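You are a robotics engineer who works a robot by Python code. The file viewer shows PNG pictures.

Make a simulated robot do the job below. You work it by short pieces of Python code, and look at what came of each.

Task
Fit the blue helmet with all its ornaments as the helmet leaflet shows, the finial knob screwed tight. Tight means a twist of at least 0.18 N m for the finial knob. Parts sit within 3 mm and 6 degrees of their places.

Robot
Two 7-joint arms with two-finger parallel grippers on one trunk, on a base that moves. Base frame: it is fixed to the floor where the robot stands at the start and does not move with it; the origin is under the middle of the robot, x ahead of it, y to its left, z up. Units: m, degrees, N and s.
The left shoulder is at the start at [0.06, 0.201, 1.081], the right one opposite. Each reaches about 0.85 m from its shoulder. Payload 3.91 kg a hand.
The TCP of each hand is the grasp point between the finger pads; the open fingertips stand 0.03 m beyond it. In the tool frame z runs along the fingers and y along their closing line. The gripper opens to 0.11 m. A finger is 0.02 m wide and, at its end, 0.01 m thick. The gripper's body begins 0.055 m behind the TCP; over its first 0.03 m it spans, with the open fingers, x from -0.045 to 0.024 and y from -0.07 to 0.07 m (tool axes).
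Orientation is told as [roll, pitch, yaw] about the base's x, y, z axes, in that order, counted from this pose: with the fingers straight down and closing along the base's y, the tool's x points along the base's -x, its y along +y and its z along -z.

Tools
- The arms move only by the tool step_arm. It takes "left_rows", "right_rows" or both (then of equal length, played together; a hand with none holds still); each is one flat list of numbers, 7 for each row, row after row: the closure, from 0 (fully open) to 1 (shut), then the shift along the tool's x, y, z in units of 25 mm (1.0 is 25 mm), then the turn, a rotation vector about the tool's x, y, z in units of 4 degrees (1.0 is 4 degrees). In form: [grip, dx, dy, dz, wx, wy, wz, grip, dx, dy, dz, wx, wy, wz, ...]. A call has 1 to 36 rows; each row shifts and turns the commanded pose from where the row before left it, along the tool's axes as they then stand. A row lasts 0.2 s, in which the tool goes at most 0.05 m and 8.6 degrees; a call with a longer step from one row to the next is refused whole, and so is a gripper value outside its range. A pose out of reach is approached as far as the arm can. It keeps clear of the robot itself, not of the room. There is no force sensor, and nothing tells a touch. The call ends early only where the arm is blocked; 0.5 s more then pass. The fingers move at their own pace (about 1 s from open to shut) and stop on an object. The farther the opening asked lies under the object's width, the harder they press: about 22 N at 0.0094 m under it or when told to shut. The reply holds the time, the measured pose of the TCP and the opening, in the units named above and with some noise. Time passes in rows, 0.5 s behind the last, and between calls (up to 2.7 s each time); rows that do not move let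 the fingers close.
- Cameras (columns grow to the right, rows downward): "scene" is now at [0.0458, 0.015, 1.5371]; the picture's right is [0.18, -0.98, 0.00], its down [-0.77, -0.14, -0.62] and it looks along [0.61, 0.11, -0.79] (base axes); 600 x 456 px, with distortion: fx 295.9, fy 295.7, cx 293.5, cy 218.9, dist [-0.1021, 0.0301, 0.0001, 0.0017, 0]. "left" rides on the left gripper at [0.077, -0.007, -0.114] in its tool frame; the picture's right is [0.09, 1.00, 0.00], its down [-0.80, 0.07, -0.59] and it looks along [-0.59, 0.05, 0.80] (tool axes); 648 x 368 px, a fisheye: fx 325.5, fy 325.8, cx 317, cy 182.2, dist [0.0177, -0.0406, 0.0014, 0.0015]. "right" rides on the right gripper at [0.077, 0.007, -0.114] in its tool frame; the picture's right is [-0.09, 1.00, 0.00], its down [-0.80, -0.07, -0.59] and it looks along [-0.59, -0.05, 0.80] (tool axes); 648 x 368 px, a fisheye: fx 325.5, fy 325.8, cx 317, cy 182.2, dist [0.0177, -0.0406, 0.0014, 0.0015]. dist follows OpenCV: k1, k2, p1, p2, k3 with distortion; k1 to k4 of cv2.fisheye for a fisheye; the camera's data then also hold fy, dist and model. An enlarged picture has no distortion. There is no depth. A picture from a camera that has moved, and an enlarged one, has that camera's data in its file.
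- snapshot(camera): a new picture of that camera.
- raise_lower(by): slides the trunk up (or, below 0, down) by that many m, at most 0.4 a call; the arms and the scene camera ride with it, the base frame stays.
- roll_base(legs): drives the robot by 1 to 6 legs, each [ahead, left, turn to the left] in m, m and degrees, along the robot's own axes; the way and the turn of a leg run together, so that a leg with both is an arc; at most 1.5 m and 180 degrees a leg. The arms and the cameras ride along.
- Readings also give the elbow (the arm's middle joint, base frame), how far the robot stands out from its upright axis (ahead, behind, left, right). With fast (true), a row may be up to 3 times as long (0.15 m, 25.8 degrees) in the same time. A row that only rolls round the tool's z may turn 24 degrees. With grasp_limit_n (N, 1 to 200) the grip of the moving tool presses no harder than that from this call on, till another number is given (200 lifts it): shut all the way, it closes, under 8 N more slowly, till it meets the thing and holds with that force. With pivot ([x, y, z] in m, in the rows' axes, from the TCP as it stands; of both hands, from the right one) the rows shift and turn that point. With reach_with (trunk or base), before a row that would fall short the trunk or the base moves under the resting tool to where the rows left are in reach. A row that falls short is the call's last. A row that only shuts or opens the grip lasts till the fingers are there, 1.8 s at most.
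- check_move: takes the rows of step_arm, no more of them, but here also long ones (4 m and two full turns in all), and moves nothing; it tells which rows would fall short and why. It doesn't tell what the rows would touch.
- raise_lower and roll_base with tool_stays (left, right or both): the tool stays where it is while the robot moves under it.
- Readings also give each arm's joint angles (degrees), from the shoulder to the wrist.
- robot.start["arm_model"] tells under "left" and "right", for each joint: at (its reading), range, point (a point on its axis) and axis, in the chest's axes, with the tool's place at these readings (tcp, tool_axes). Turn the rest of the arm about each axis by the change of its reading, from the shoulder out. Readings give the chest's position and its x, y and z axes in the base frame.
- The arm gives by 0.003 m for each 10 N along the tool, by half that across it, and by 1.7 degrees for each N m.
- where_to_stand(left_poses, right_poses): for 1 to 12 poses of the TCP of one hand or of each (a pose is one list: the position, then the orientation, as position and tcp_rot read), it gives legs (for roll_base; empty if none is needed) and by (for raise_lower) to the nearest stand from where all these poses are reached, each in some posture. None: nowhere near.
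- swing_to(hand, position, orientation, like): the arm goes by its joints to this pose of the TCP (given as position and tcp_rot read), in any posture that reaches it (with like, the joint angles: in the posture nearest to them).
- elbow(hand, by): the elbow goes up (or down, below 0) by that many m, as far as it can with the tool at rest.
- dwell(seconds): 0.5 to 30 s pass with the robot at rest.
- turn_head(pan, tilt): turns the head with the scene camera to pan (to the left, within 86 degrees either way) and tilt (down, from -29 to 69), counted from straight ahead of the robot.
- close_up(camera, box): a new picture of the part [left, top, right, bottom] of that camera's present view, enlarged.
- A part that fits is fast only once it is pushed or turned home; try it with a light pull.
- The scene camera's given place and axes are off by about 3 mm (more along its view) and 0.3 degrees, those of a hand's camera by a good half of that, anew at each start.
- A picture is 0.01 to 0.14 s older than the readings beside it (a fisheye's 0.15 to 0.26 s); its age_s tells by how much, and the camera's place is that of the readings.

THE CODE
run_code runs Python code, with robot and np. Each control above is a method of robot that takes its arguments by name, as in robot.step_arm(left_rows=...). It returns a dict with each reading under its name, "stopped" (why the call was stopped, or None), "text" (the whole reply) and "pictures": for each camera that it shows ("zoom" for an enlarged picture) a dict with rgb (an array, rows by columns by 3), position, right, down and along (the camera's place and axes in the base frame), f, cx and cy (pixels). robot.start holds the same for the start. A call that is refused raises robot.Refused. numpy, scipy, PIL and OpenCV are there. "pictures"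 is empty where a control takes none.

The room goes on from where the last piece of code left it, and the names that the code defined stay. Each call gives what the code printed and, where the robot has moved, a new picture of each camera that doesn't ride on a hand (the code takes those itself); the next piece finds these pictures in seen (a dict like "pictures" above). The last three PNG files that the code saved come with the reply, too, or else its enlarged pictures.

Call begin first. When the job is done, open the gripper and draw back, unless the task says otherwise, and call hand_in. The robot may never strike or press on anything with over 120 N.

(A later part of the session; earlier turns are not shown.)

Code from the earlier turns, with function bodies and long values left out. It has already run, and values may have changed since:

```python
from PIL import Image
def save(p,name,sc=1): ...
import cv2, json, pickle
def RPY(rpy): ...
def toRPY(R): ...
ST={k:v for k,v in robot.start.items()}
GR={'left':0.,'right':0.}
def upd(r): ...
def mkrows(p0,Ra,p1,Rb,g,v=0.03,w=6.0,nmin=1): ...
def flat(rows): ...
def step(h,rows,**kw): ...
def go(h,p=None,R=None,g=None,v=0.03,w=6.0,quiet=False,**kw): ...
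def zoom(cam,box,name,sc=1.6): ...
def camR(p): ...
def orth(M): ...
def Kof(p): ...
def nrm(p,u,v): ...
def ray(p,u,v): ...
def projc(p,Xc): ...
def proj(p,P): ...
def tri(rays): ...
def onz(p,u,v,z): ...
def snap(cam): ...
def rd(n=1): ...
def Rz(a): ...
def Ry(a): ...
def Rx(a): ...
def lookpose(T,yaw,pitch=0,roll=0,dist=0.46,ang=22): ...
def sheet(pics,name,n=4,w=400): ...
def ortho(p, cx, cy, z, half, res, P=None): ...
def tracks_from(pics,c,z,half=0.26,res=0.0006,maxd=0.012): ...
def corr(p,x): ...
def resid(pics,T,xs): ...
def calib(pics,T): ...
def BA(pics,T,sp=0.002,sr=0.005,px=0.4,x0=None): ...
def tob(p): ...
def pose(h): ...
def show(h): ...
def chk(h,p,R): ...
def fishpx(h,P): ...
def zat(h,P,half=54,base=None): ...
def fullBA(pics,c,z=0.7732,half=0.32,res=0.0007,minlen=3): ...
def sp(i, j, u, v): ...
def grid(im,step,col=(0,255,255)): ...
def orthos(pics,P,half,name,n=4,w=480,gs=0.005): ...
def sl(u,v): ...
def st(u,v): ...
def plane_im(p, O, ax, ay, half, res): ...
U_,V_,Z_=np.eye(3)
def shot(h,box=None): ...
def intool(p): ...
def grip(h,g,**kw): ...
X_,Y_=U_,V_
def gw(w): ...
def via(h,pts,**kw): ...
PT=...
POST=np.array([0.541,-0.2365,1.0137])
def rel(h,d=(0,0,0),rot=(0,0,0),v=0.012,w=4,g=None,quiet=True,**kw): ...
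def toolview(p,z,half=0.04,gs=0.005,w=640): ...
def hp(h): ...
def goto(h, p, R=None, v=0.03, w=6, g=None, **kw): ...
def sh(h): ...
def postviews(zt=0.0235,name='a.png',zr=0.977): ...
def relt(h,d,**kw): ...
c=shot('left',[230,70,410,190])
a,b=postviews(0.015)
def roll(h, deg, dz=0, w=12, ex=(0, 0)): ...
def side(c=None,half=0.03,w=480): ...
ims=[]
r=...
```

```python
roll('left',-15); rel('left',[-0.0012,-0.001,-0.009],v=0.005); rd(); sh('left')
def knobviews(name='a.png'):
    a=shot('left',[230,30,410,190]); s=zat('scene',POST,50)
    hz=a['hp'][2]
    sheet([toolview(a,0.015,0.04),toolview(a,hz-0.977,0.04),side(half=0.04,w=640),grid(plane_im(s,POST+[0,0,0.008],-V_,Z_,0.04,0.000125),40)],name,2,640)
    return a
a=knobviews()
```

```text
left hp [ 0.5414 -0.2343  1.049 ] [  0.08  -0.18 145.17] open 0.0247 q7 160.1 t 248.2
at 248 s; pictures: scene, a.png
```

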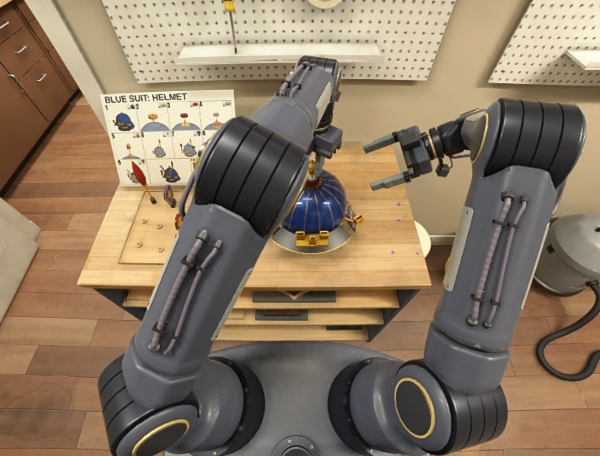

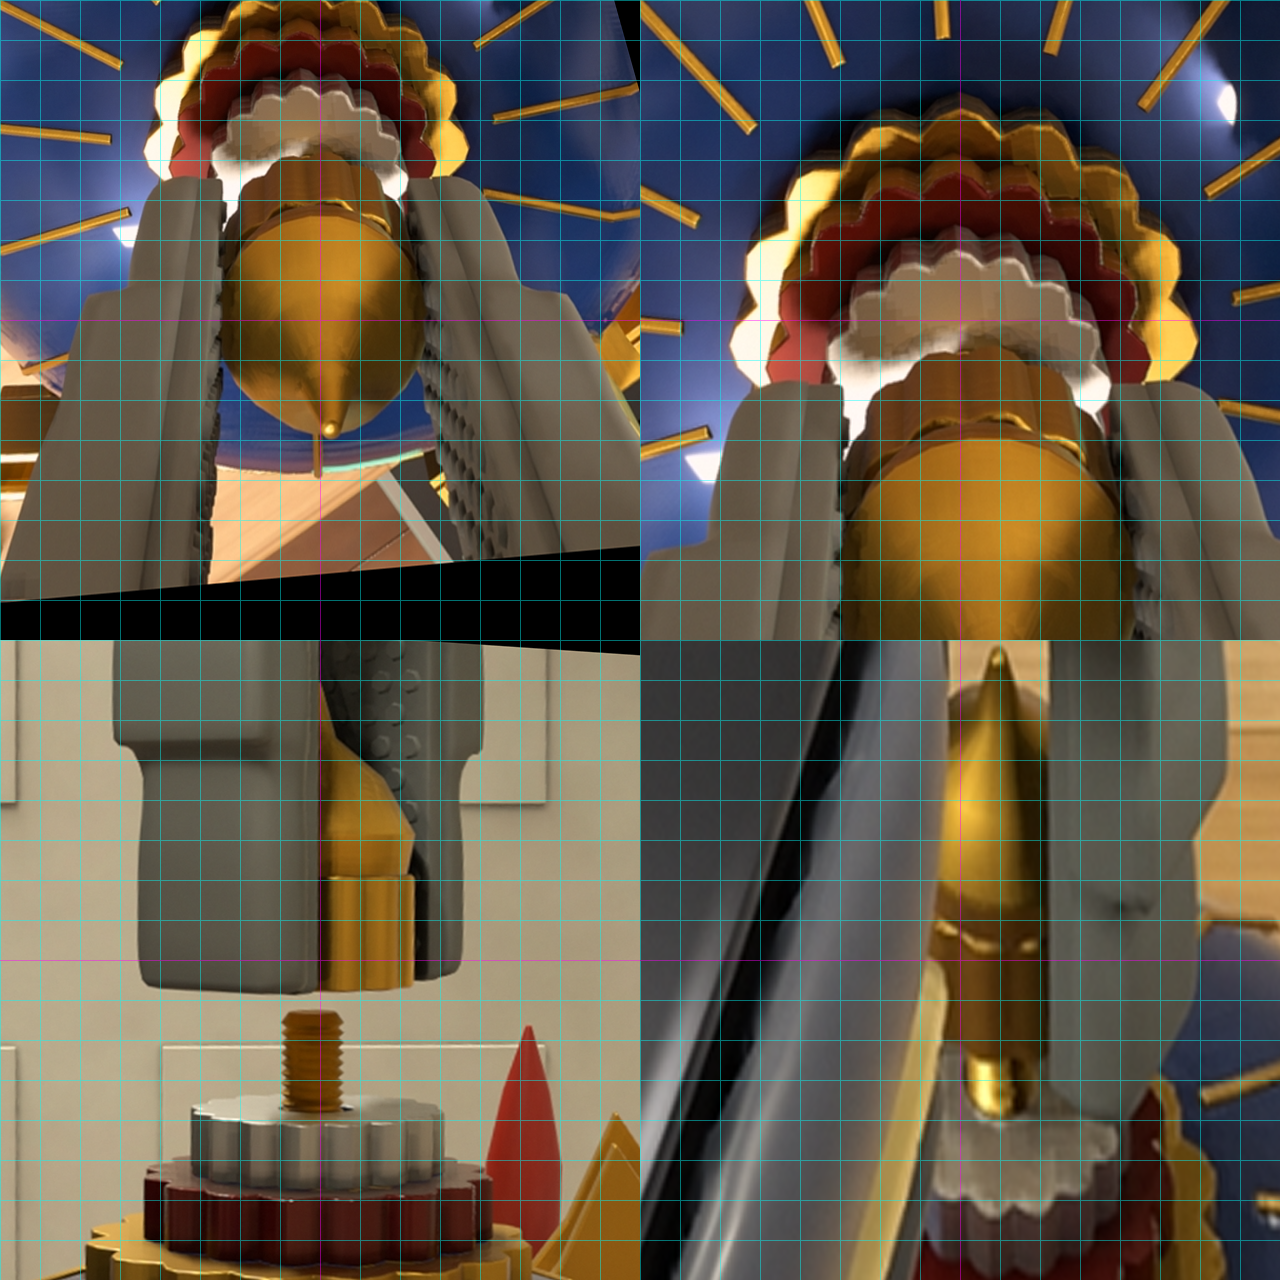

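```python
ims=[]
rel('left',[0,0.0005,-0.002]); rd(); ims.append(side()); sh('left')
for i in range(3):
    rel('left',[0,0,-0.0012]); rd(); ims.append(side()); sh('left')
sheet(ims,'a.png',4,480)
```

```text
left hp [ 0.5429 -0.2334  1.0481] [  0.06  -0.02 145.05] open 0.0247 q7 159.9 t 249.3
left hp [ 0.5419 -0.2334  1.0466] [  0.14  -0.05 145.08] open 0.0247 q7 159.9 t 250.2
left hp [ 0.5406 -0.2338  1.0447] [  0.16  -0.1  145.08] open 0.0247 q7 159.9 t 251.4
left hp [ 0.5416 -0.2339  1.0436] [  0.11  -0.11 145.09] open 0.0247 q7 159.9 t 252.5
at 252 s; pictures: scene, a.png
```

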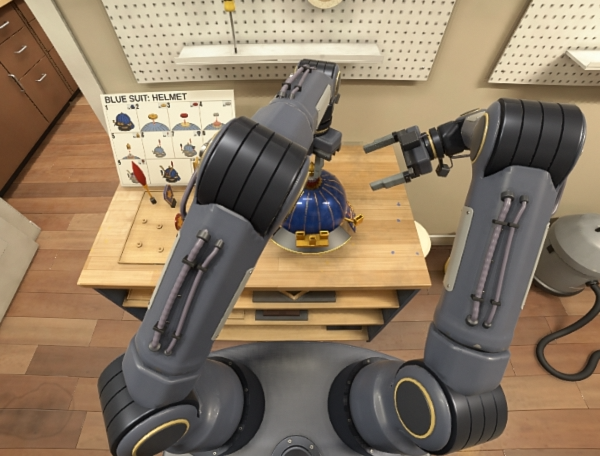

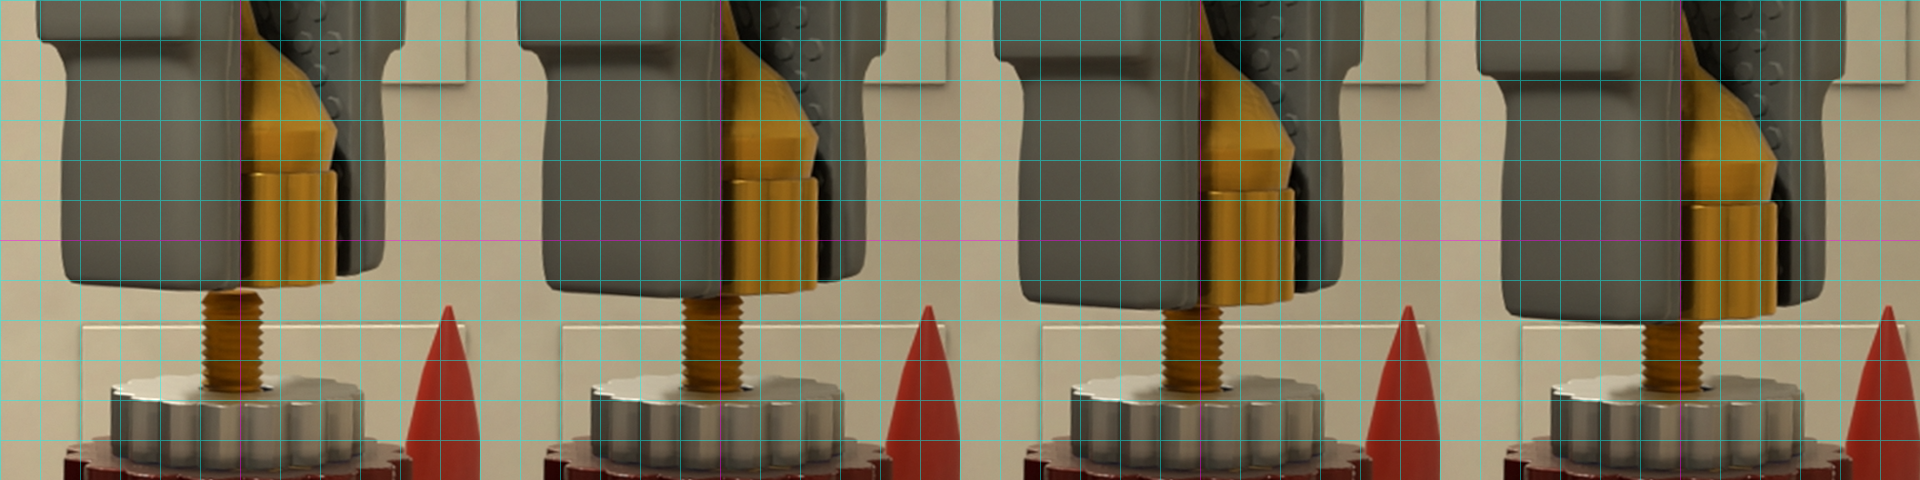

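```python
ims=[]
for i in range(3):
    rel('left',[0,0,-0.001]); rd(); ims.append(side()); sh('left')
sheet(ims,'a.png',4,480)
```

```text
left hp [ 0.5419 -0.2335  1.0429] [  0.06  -0.16 145.1 ] open 0.0247 q7 159.8 t 253.4
left hp [ 0.542  -0.2343  1.0421] [  0.12  -0.07 145.17] open 0.0247 q7 159.8 t 254.4
left hp [ 0.5399 -0.2347  1.0414] [  0.18  -0.16 145.14] open 0.0247 q7 159.8 t 255.4
at 255 s; pictures: scene, a.png
```

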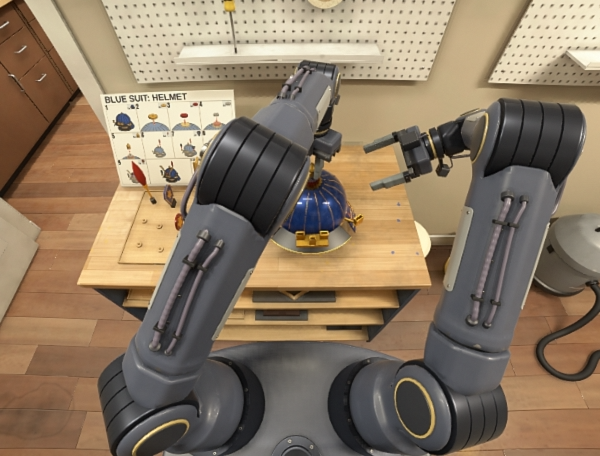

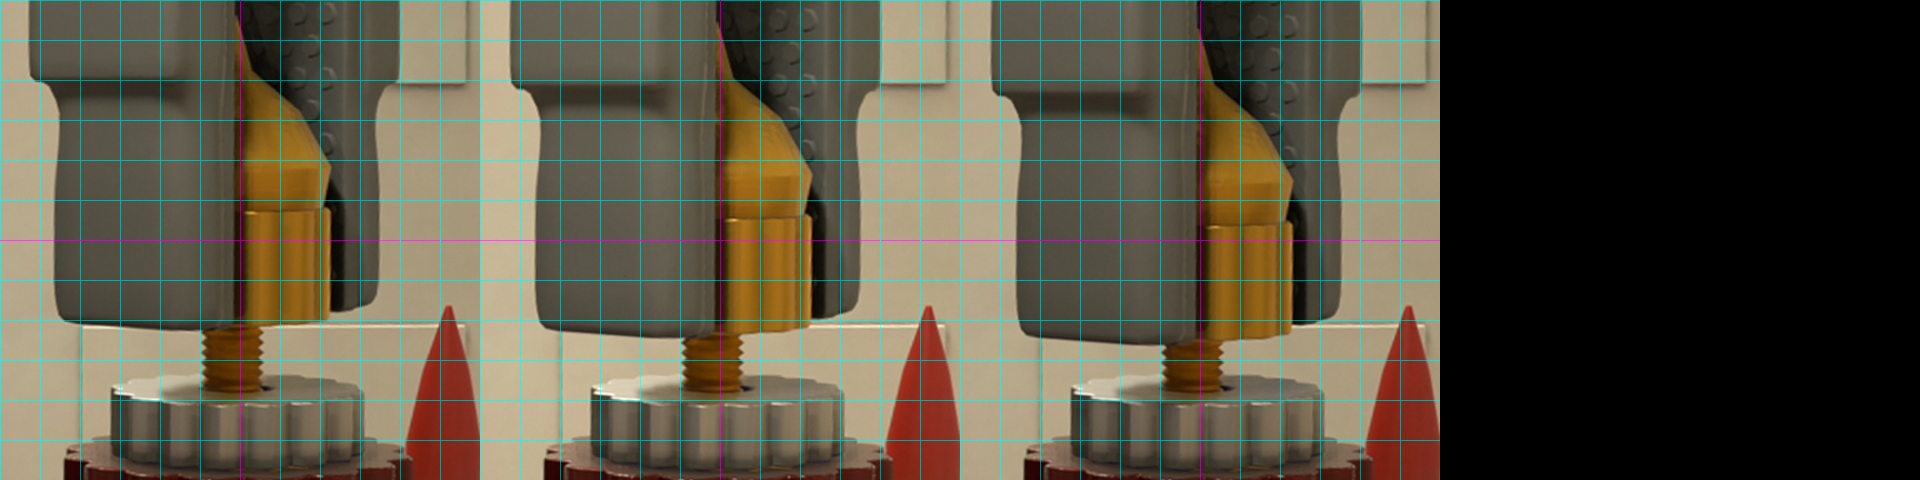

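```python
ims=[]
for i in range(3):
    rel('left',[0,0,-0.001]); rd(); ims.append(side()); sh('left')
sheet(ims,'a.png',4,480)
```

```text
left hp [ 0.5409 -0.2345  1.0412] [  0.16  -0.2  145.04] open 0.0247 q7 159.8 t 256.4
left hp [ 0.5407 -0.2334  1.0398] [  0.19  -0.1  145.15] open 0.0247 q7 159.8 t 257.3
left hp [ 0.5414 -0.2338  1.0387] [  0.07  -0.15 145.04] open 0.0247 q7 159.7 t 258.3
at 258 s; pictures: scene, a.png
```

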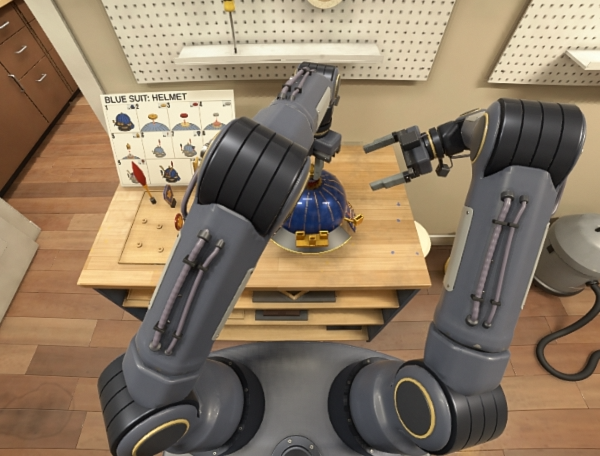

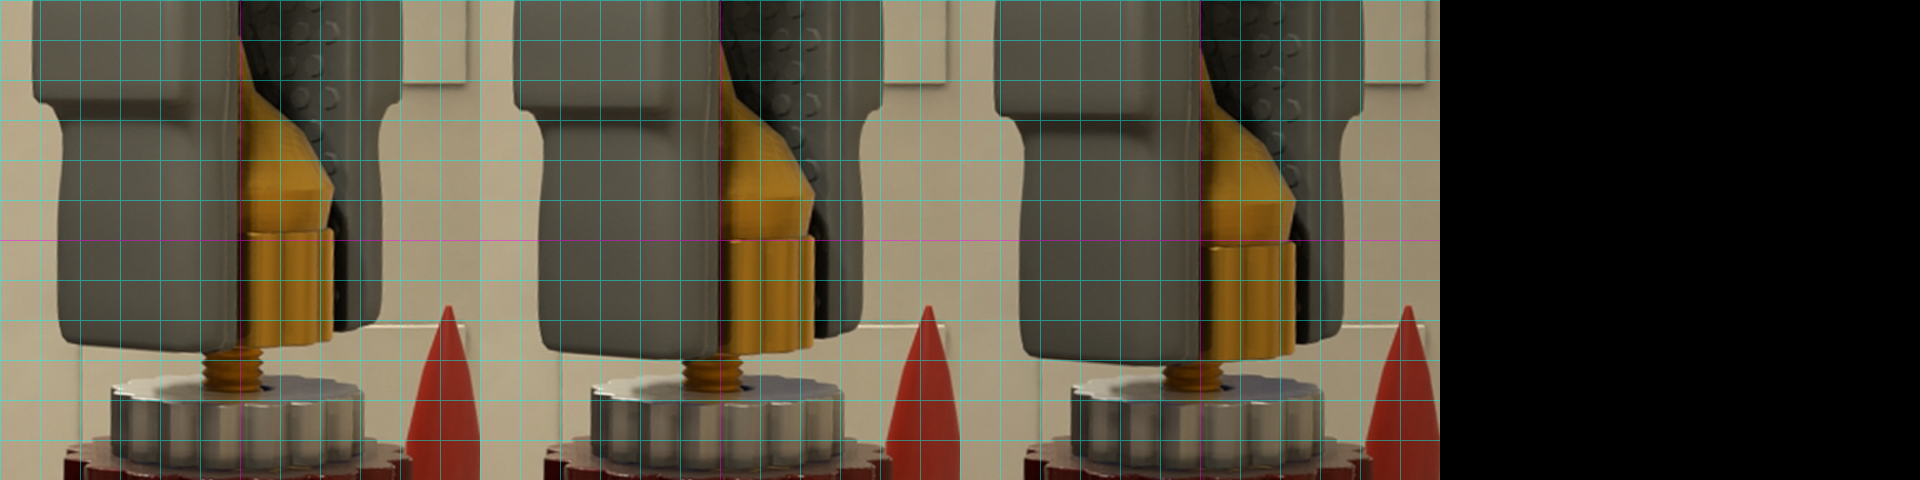

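```python
ims=[side()]
for i in range(2):
    rel('left',[0,0,-0.001]); rd(); ims.append(side()); sh('left')
sheet(ims,'a.png',3,640)
```

```text
left hp [ 0.5414 -0.2338  1.0387] [  0.06  -0.15 145.05] open 0.0247 q7 159.8 t 259.2
left hp [ 0.5415 -0.2337  1.0386] [  0.08  -0.1  145.04] open 0.0247 q7 159.7 t 260.1
at 260 s; pictures: scene, a.png
```

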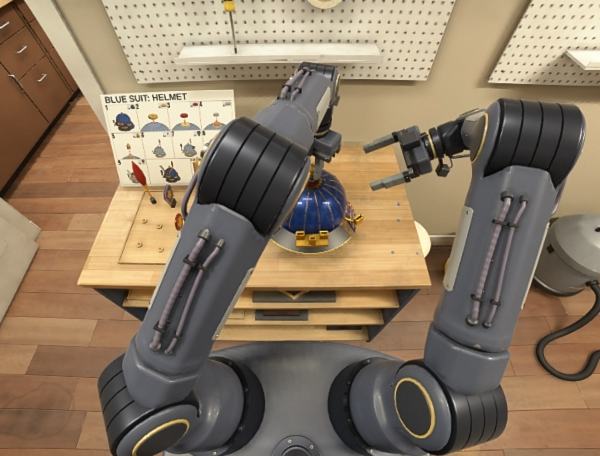

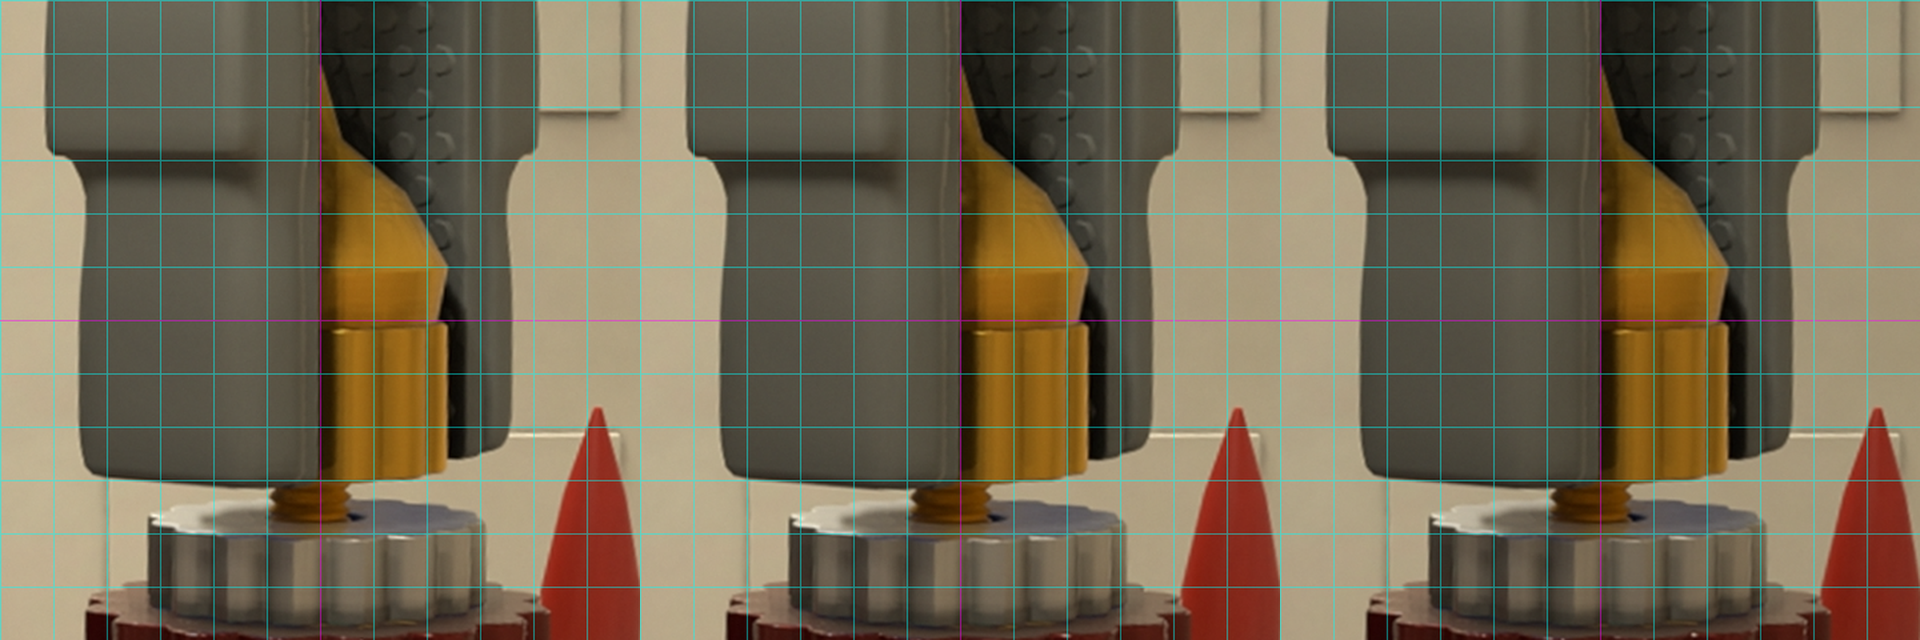

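```python
def helm():
    b=shot('right',[200,0,430,150]); return b
H0=helm()
ims=[]
for d in (55,90,90,80):
    r=roll('left',d,w=10,ex=(0.0005,0)); rd(); ims.append(side()); sh('left')
    if r['stopped']: break
H1=helm()
sheet(ims,'a.png',4,480); sheet([H0,H1],'b.png',2,648)
```

```text
left hp [ 0.5414 -0.2347  1.0393] [ 0.11 -0.05 90.37] open 0.0247 q7 110.9 t 262.2
left hp [ 0.5422 -0.2353  1.0379] [0.05 0.29 0.52] open 0.0247 q7 30.2 t 264.8
left hp [ 0.5407 -0.2349  1.0378] [ -0.03  -0.08 -89.9 ] open 0.0247 q7 -52.7 t 267.5
left hp [ 0.5419 -0.2353  1.0376] [  -0.08    0.01 -169.79] open 0.0247 q7 -126.1 t 269.9
at 270 s; pictures: scene, a.png, b.png
```

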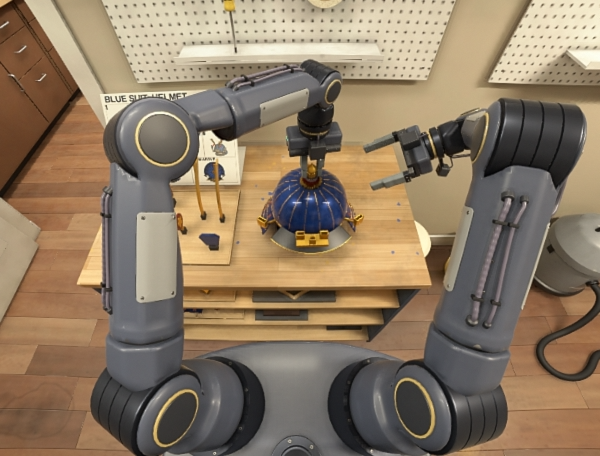

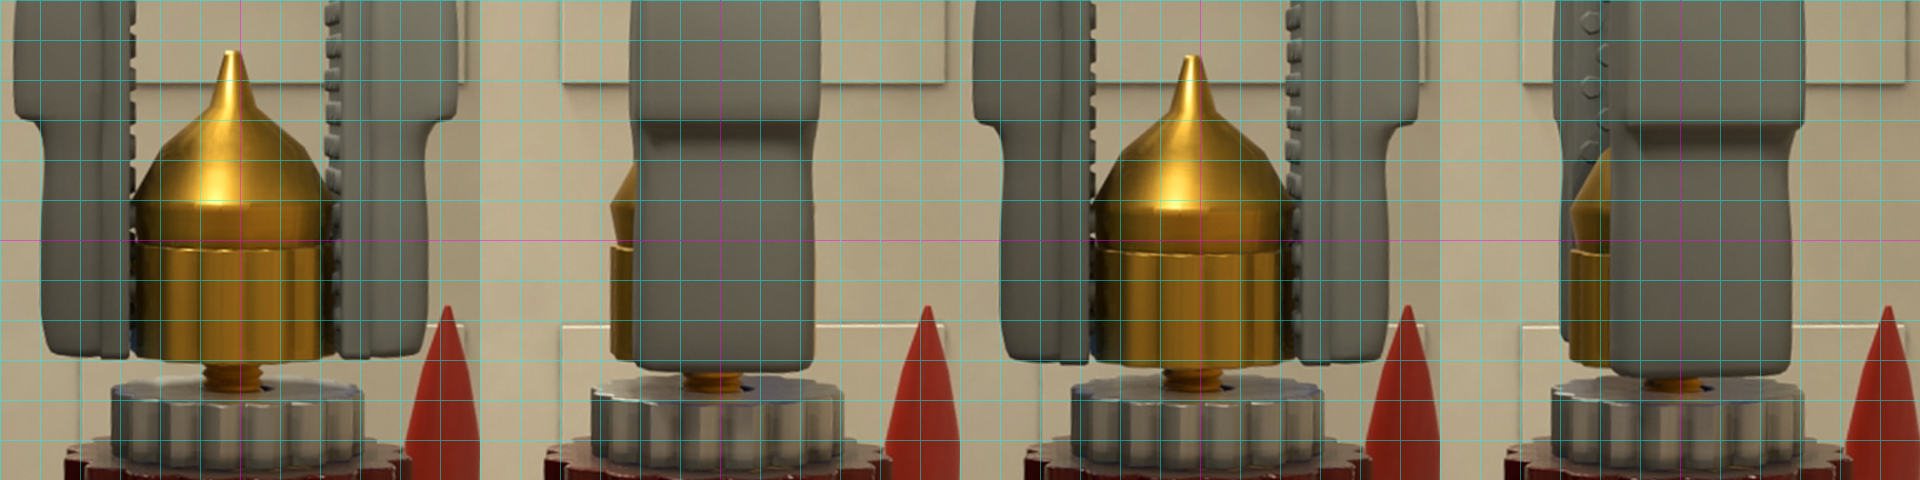

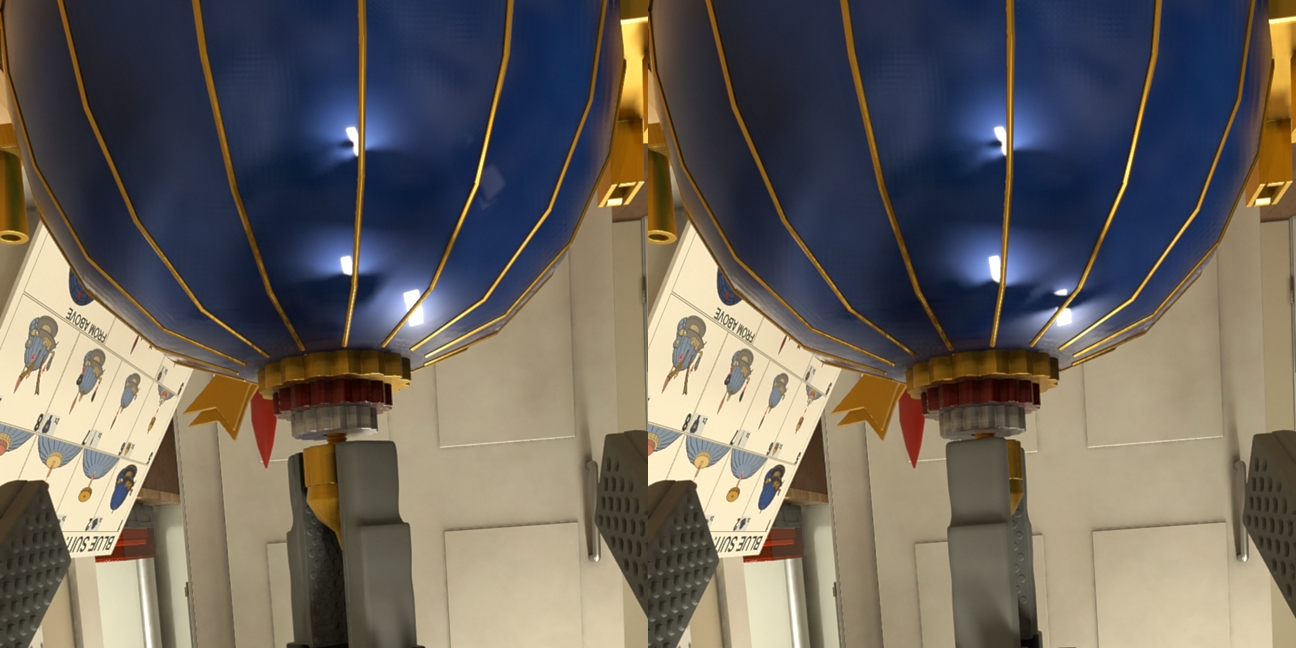

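```python
grip('left',gw(0.04)); rel('left',[0,0,0.003]); rd()
s0=side()
r=roll('left',-315,w=20,ex=(0.0005,0)); rd(); sh('left')
a=shot('left',[230,30,410,190])
sheet([s0,side(),toolview(a,0.017,0.03,w=480)],'a.png',3,640)
```

```text
left hp [ 0.5418 -0.2336  1.0383] [  0.45  -0.26 145.3 ] open 0.0406 q7 159.8 t 275.7
at 276 s; pictures: scene, a.png
```

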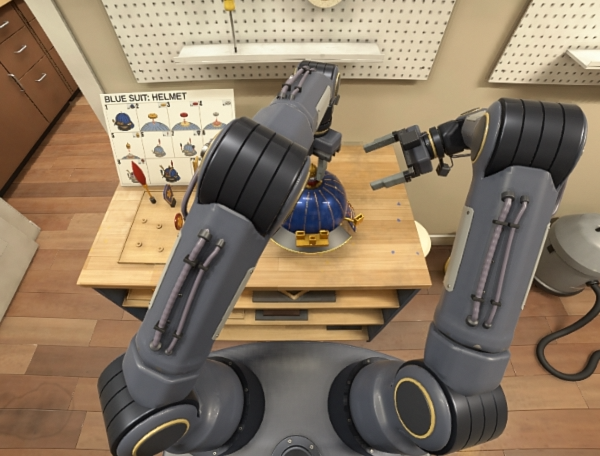

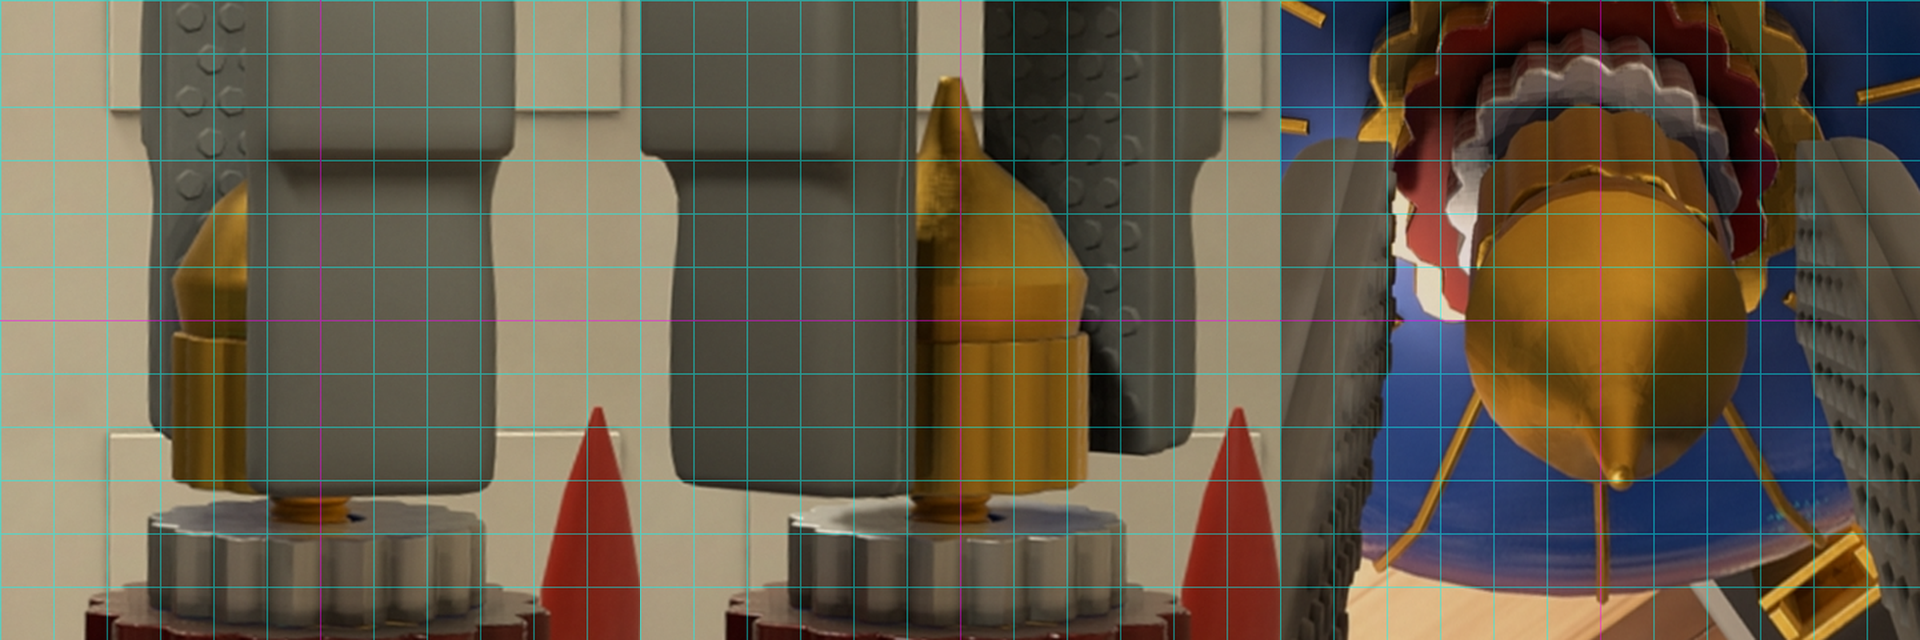

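```python
def ribs():
    b=shot('right',[200,0,430,150]); return b
ims=[]
rel('left',[0,0,0.0005])
for k in range(2):
    grip('left',1.0); print(ST['left_opening'])
    roll('left',235,dz=0.0008,w=10,ex=(0.0005,0)); rd(); ims.append(side()); sh('left')
    r=roll('left',80,dz=0.0003,w=10,ex=(0.0005,0))
    if r['stopped']: break
    grip('left',gw(0.04))
    roll('left',-315,w=20,ex=(0.0005,0)); rd(); sh('left'); ims.append(side())
H1=helm(); a=shot('left',[230,30,410,190])
sheet(ims,'a.png',4,480); sheet([H0,H1,toolview(a,0.017,0.03)],'b.png',3,640)
```

```text
0.0243
left hp [ 0.5403 -0.2354  1.0398] [  0.02  -0.25 -89.92] open 0.0243 q7 -52.0 t 282.8
left hp [ 0.5439 -0.2336  1.0394] [  0.51  -0.1  145.1 ] open 0.0402 q7 159.6 t 289.4
0.0242
left hp [ 0.5412 -0.235   1.0399] [ -0.09  -0.22 -89.73] open 0.0242 q7 -51.9 t 296.1
left hp [ 0.5409 -0.2341  1.0398] [  0.48  -0.19 145.46] open 0.0404 q7 160.6 t 302.9
at 303 s; pictures: scene, a.png, b.png
```

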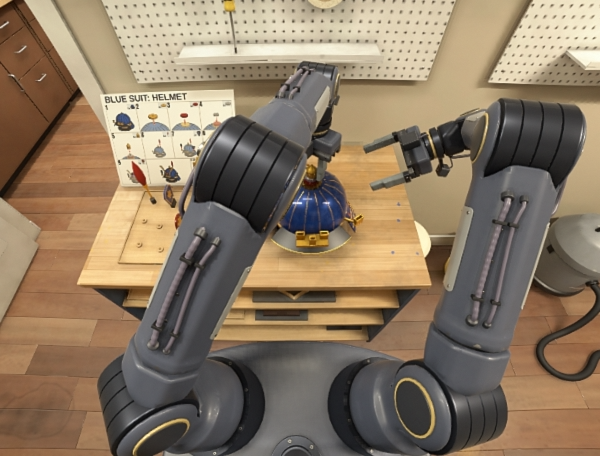

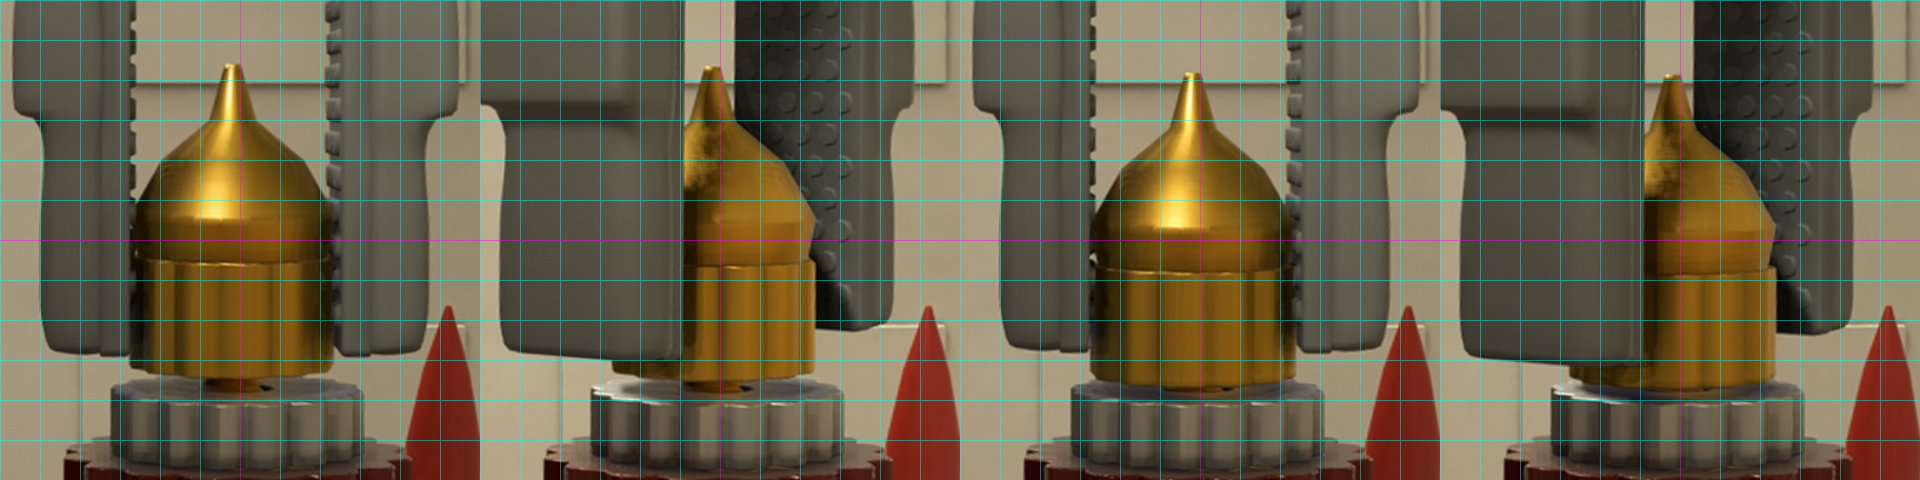

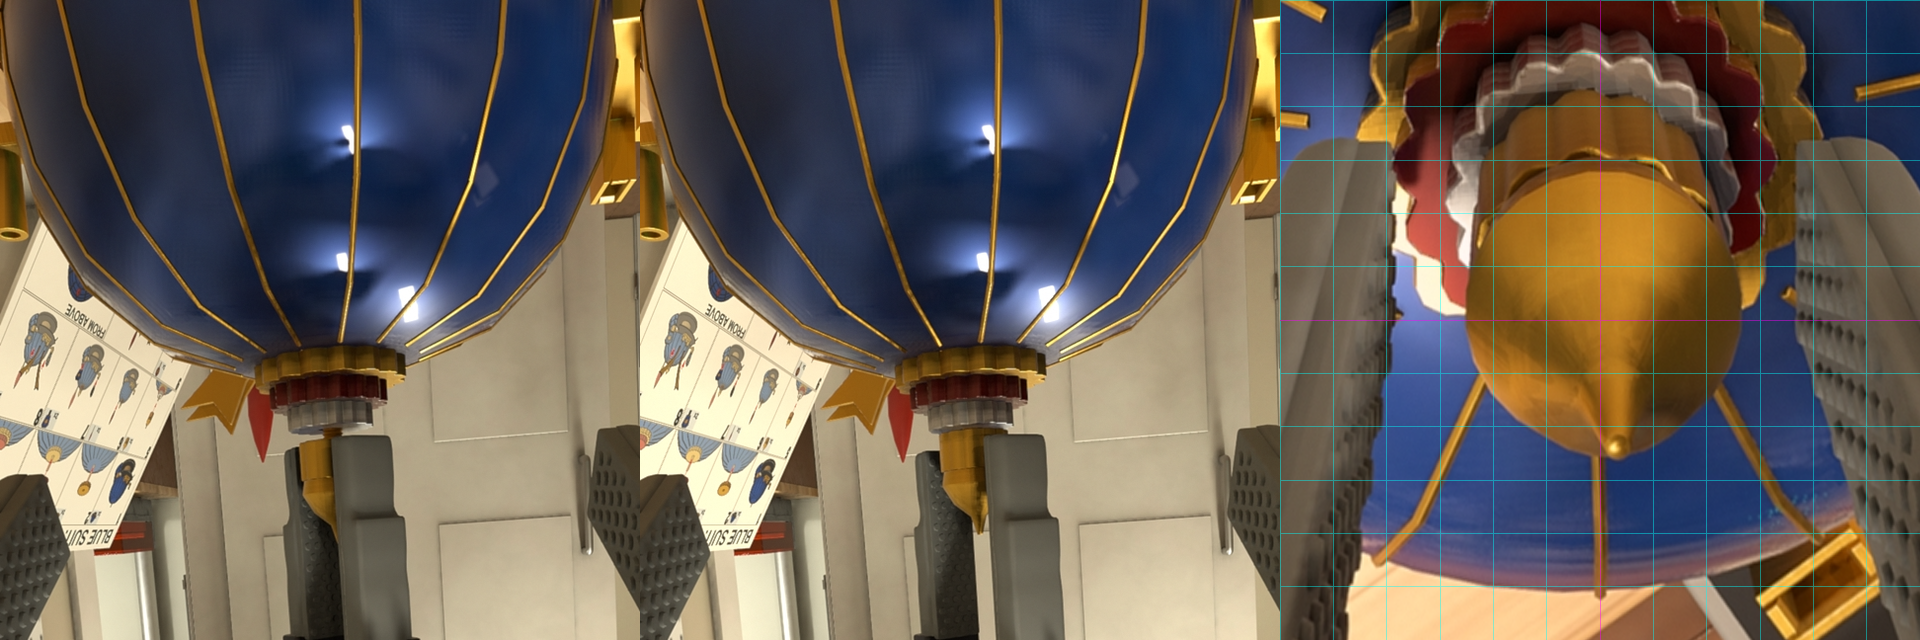

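```python
def gray(p): return cv2.cvtColor(np.asarray(p['rgb'] if isinstance(p,dict) else p).astype(np.uint8),cv2.COLOR_RGB2GRAY).astype(np.float32)
def hshift(A,Bb):
    a=gray(A)[20:330,60:600];b=gray(Bb)[20:330,60:600]
    return np.round(cv2.phaseCorrelate(a,b,cv2.createHanningWindow(a.shape[::-1],cv2.CV_32F))[0],2)
LOG=[]
def log(cum):
    rd(); a=shot('left',[230,30,410,190]); b=zat('right',POST,54); H=helm()
    yaw=toRPY(a['hR'])[2]
    LOG.append(dict(cum=cum,a=a,b=b,H=H,yaw=yaw,q=ST['left_joint angles']))
    lag=((yaw-(LOG[0]['yaw']-cum))+180)%360-180
    print(cum,'yaw %.2f lag %.2f'%(yaw,lag),'open',ST['left_opening'],'helm',hshift(H0,H),a['hp'])
    return lag,hshift(H0,H)
rel('left',[0,0,-0.0015]); grip('left',1.0)
cum=0; log(cum)
for d in (175,30,30,20,20,20):
    r=roll('left',d,dz=d/360*0.00125,w=10,ex=(0.0005,0)); cum+=d
    lag,hs=log(cum)
    if r['stopped'] or lag>0.7 or np.abs(hs).max()>2: break
def logsheet(L,name):
    sheet([grid(plane_im(l['b'],POST+[0,0,-0.002],U_,Z_,0.025,0.05/400),40) for l in L]+[toolview(l['a'],0.019,0.025,w=400) for l in L],name,len(L),400)
logsheet(LOG[-5:],'a.png')
```

```text
0 yaw 145.34 lag 0.00 open 0.0242 helm [0.31 0.08] [ 0.5422 -0.2347  1.0391]
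175 yaw -29.24 lag 0.42 open 0.0242 helm [ 0.7  -0.57] [ 0.5401 -0.2354  1.0385]
205 yaw -59.90 lag -0.24 open 0.0242 helm [ 0.36 -0.38] [ 0.541  -0.2353  1.037 ]
235 yaw -89.62 lag 0.04 open 0.0242 helm [ 0.52 -0.6 ] [ 0.542  -0.2359  1.0373]
255 yaw -109.53 lag 0.13 open 0.0242 helm [ 0.52 -0.53] [ 0.5398 -0.234   1.0381]
275 yaw -129.78 lag -0.12 open 0.0242 helm [ 0.86 -0.23] [ 0.5411 -0.2336  1.0374]
295 yaw -149.42 lag 0.24 open 0.0242 helm [ 0.81 -0.47] [ 0.5404 -0.2334  1.0371]
at 316 s; pictures: scene, a.png
```

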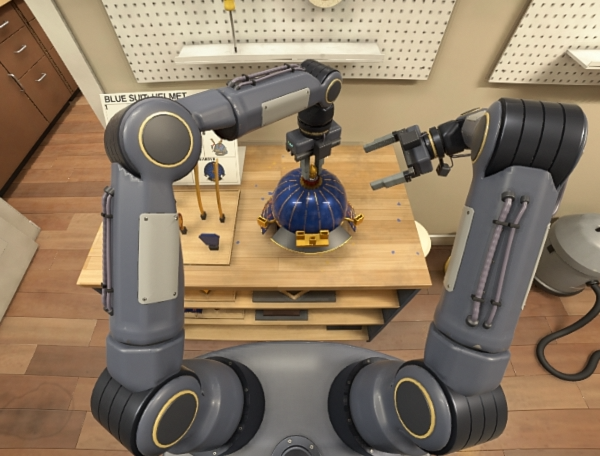

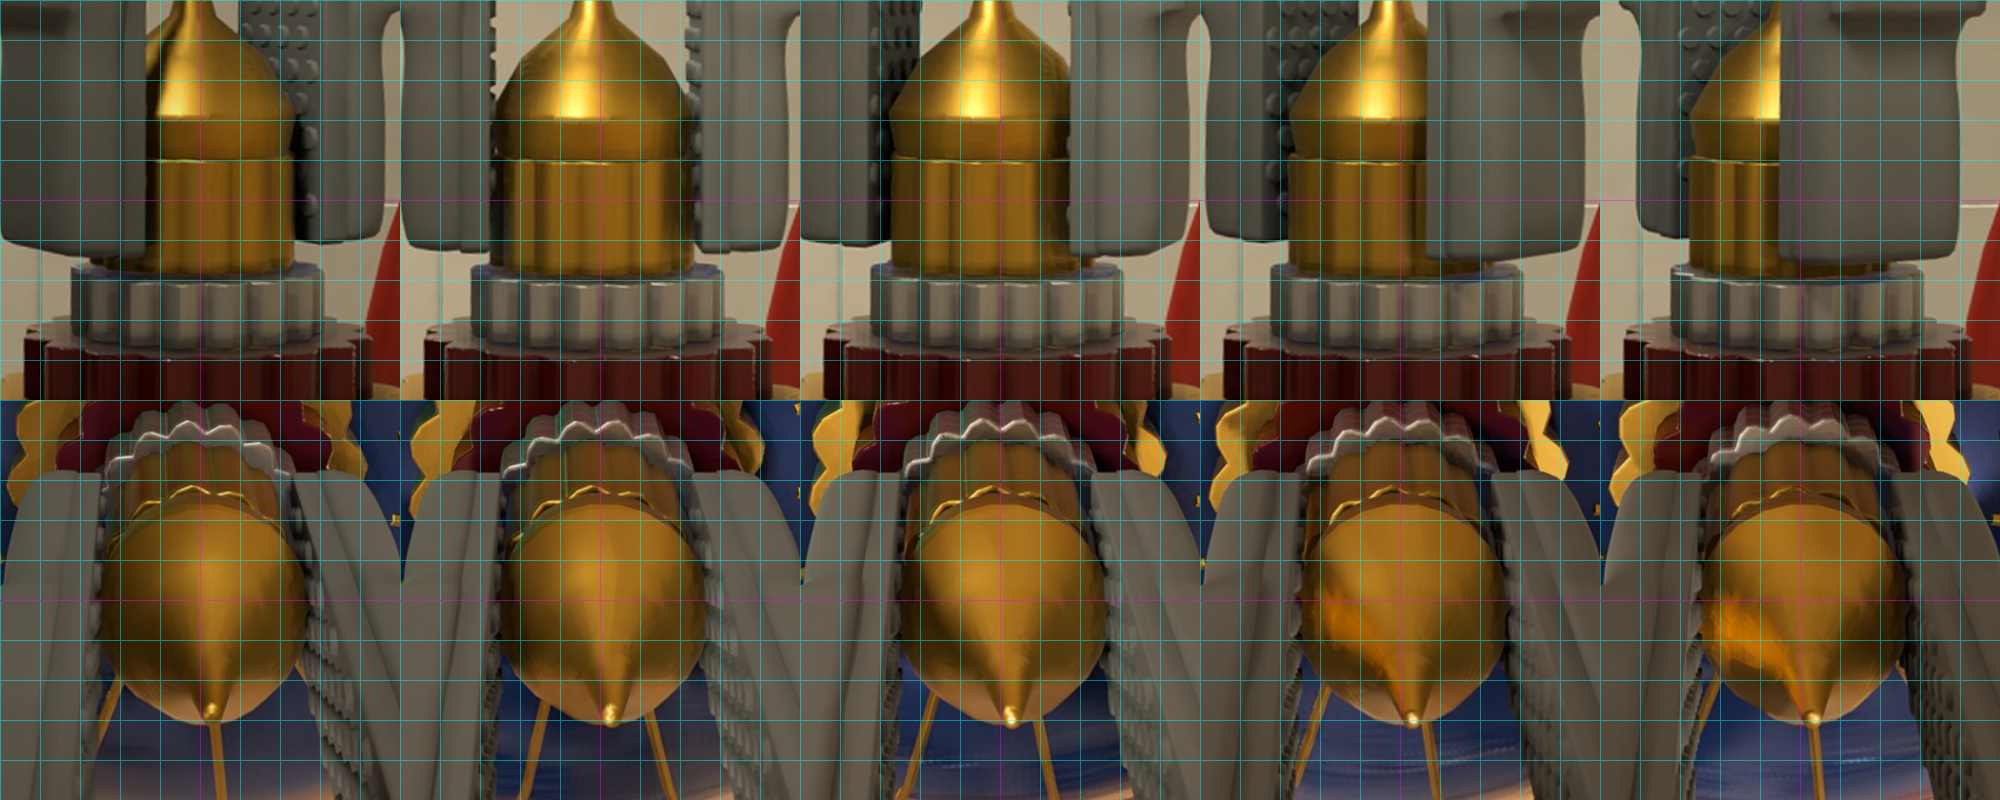

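```python
for d in (15,15,15,15):
    r=roll('left',d,dz=d/360*0.00125,w=5,ex=(0.0005,0)); cum+=d
    lag,hs=log(cum); print(ST['left_joint angles'])
    if r['stopped'] or lag>0.9 or np.abs(hs).max()>2.5: break
logsheet(LOG[-5:],'a.png')
```

```text
310 yaw -164.68 lag -0.02 open 0.0242 helm [0.81 0.11] [ 0.5409 -0.2344  1.037 ]
[-20.8, 54.5, 19.3, 61.5, -32.5, 80.1, -120.9]
325 yaw -179.78 lag -0.12 open 0.0242 helm [ 0.81 -0.24] [ 0.5418 -0.2341  1.0374]
[-19.5, 54.8, 22.1, 61.7, -34.6, 80.6, -135.0]
340 yaw 165.57 lag 0.23 open 0.0242 helm [ 0.82 -0.55] [ 0.5406 -0.2347  1.037 ]
[-18.4, 55.4, 24.7, 61.4, -36.7, 81.6, -148.7]
355 yaw 150.45 lag 0.11 open 0.0243 helm [ 0.83 -0.23] [ 0.5417 -0.2347  1.037 ]
[-17.2, 55.8, 27.3, 61.6, -38.8, 82.1, -162.9]
at 322 s; pictures: scene, a.png
```

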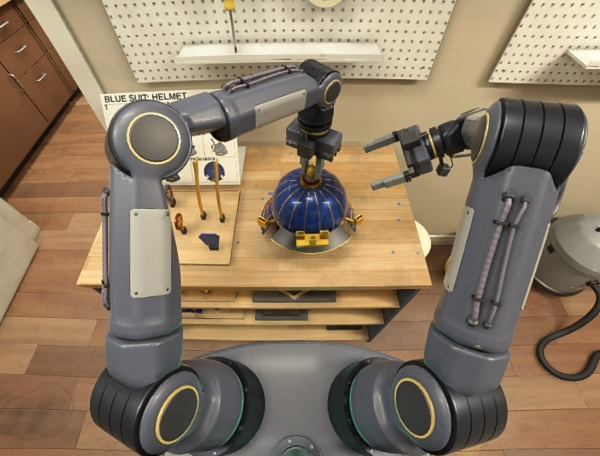

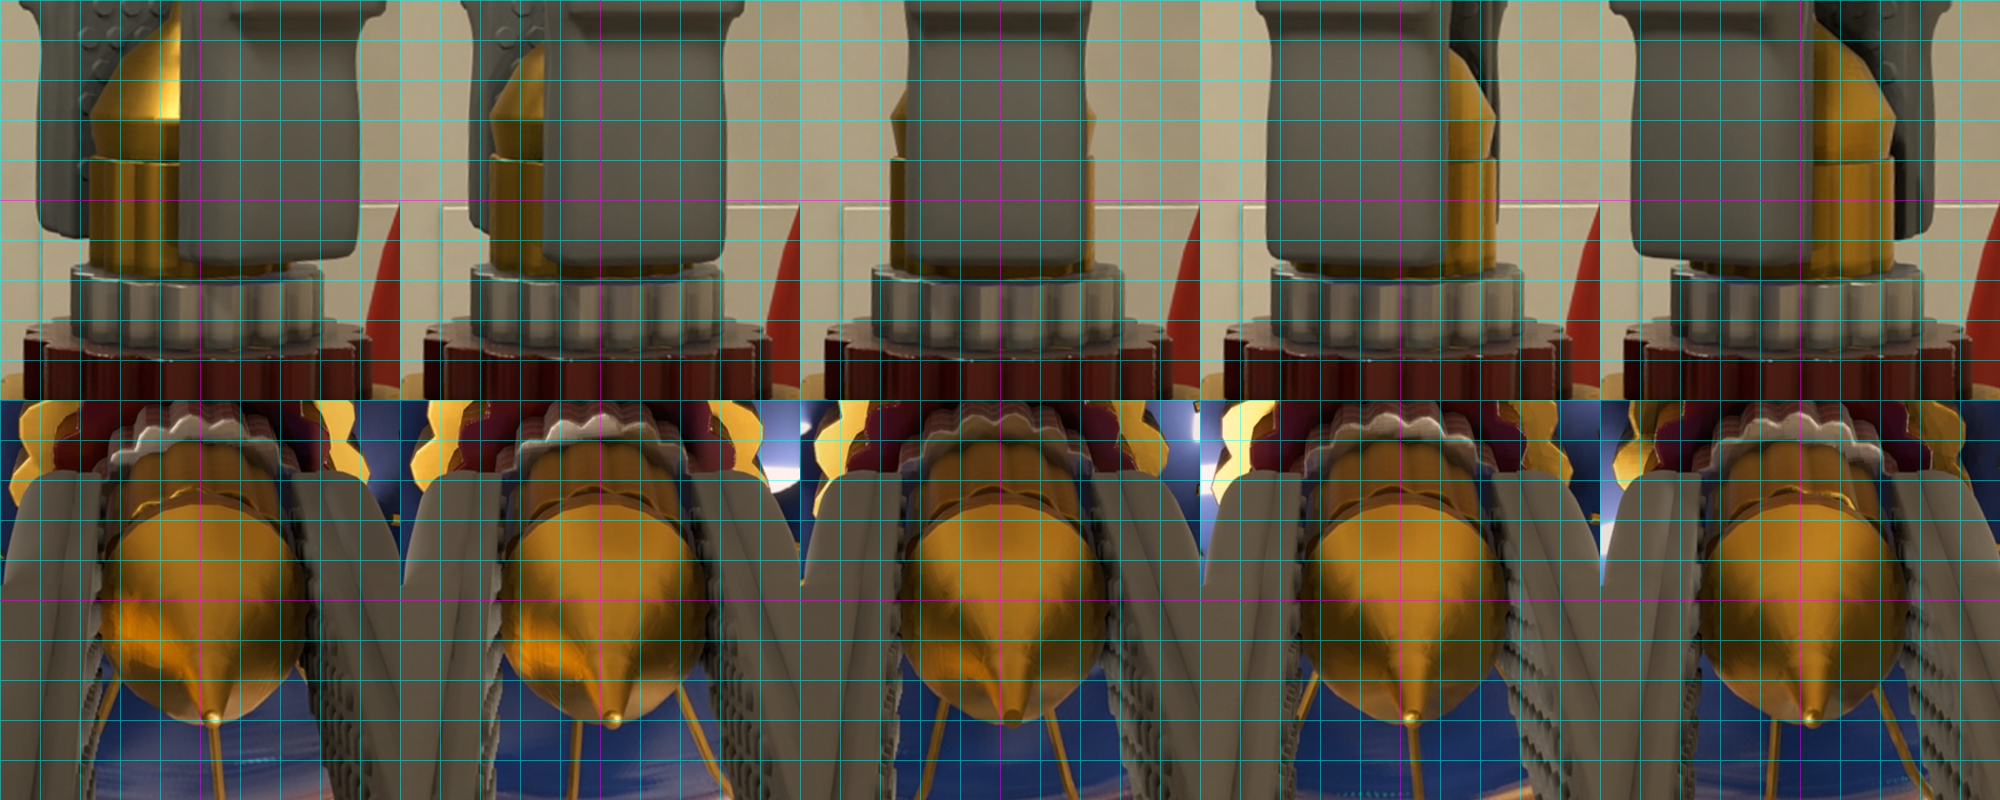

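```python
def ribview(p):
    im=plane_im(intool(p),[0.012,0,1.037-0.975],Y_,X_,(0.06,0.04),0.00015).astype(np.float32)
    g=np.clip(im[...,0]-0.9*im[...,2],0,None)
    return cv2.GaussianBlur(np.minimum(g,60),(0,0),1.5),im
def yawdiff(p,q):
    a,ia=ribview(p);b,ib=ribview(q)
    H,W=a.shape; yy,xx=np.mgrid[:H,:W]
    x=0.012-(yy-(H-1)/2)*0.00015;y=(xx-(W-1)/2)*0.00015
    m=((np.hypot(x,y)>0.033)&(x>0.010)&(ia.sum(2)>0)&(ib.sum(2)>0)).astype(np.uint8); m=cv2.erode(m,np.ones((9,9)))
    M=np.eye(2,3,dtype=np.float32)
    cc,M=cv2.findTransformECC(a,b,M,cv2.MOTION_EUCLIDEAN,(3,200,1e-7),m,1)
    return round(float(np.degrees(np.arctan2(M[1,0],M[0,0]))),3),round(cc,3)
BX=[200,0,440,170]
def release_test():
    rd(); p1=shot('left',BX); q1=ST['left_joint angles']
    grip('left',gw(0.04)); rd(); p2=shot('left',BX)
    print('spring back',yawdiff(p1,p2),'reported',toRPY(p2['hR'])[2]-toRPY(p1['hR'])[2],q1,ST['left_joint angles'])
    return p1,p2
p1,p2=release_test()
sheet([ribview(p1)[1],ribview(p2)[1]],'b.png',2,800)
r=roll('left',-280,w=20,ex=(0.0005,0)); rd(); sh('left')
a=shot('left',[230,30,410,190])
sheet([side(),toolview(a,0.019,0.03,w=480)],'a.png',2,640)
```

```text
spring back (0.005, 0.998) reported -0.013395410897999227 [-17.2, 55.8, 27.3, 61.6, -38.8, 82.1, -162.9] [-17.2, 55.8, 27.3, 61.5, -38.7, 82.3, -162.9]
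left hp [ 0.5413 -0.2349  1.0389] [ 0.28  0.13 70.33] open 0.0405 q7 93.0 t 328.0
at 328 s; pictures: scene, b.png, a.png
```

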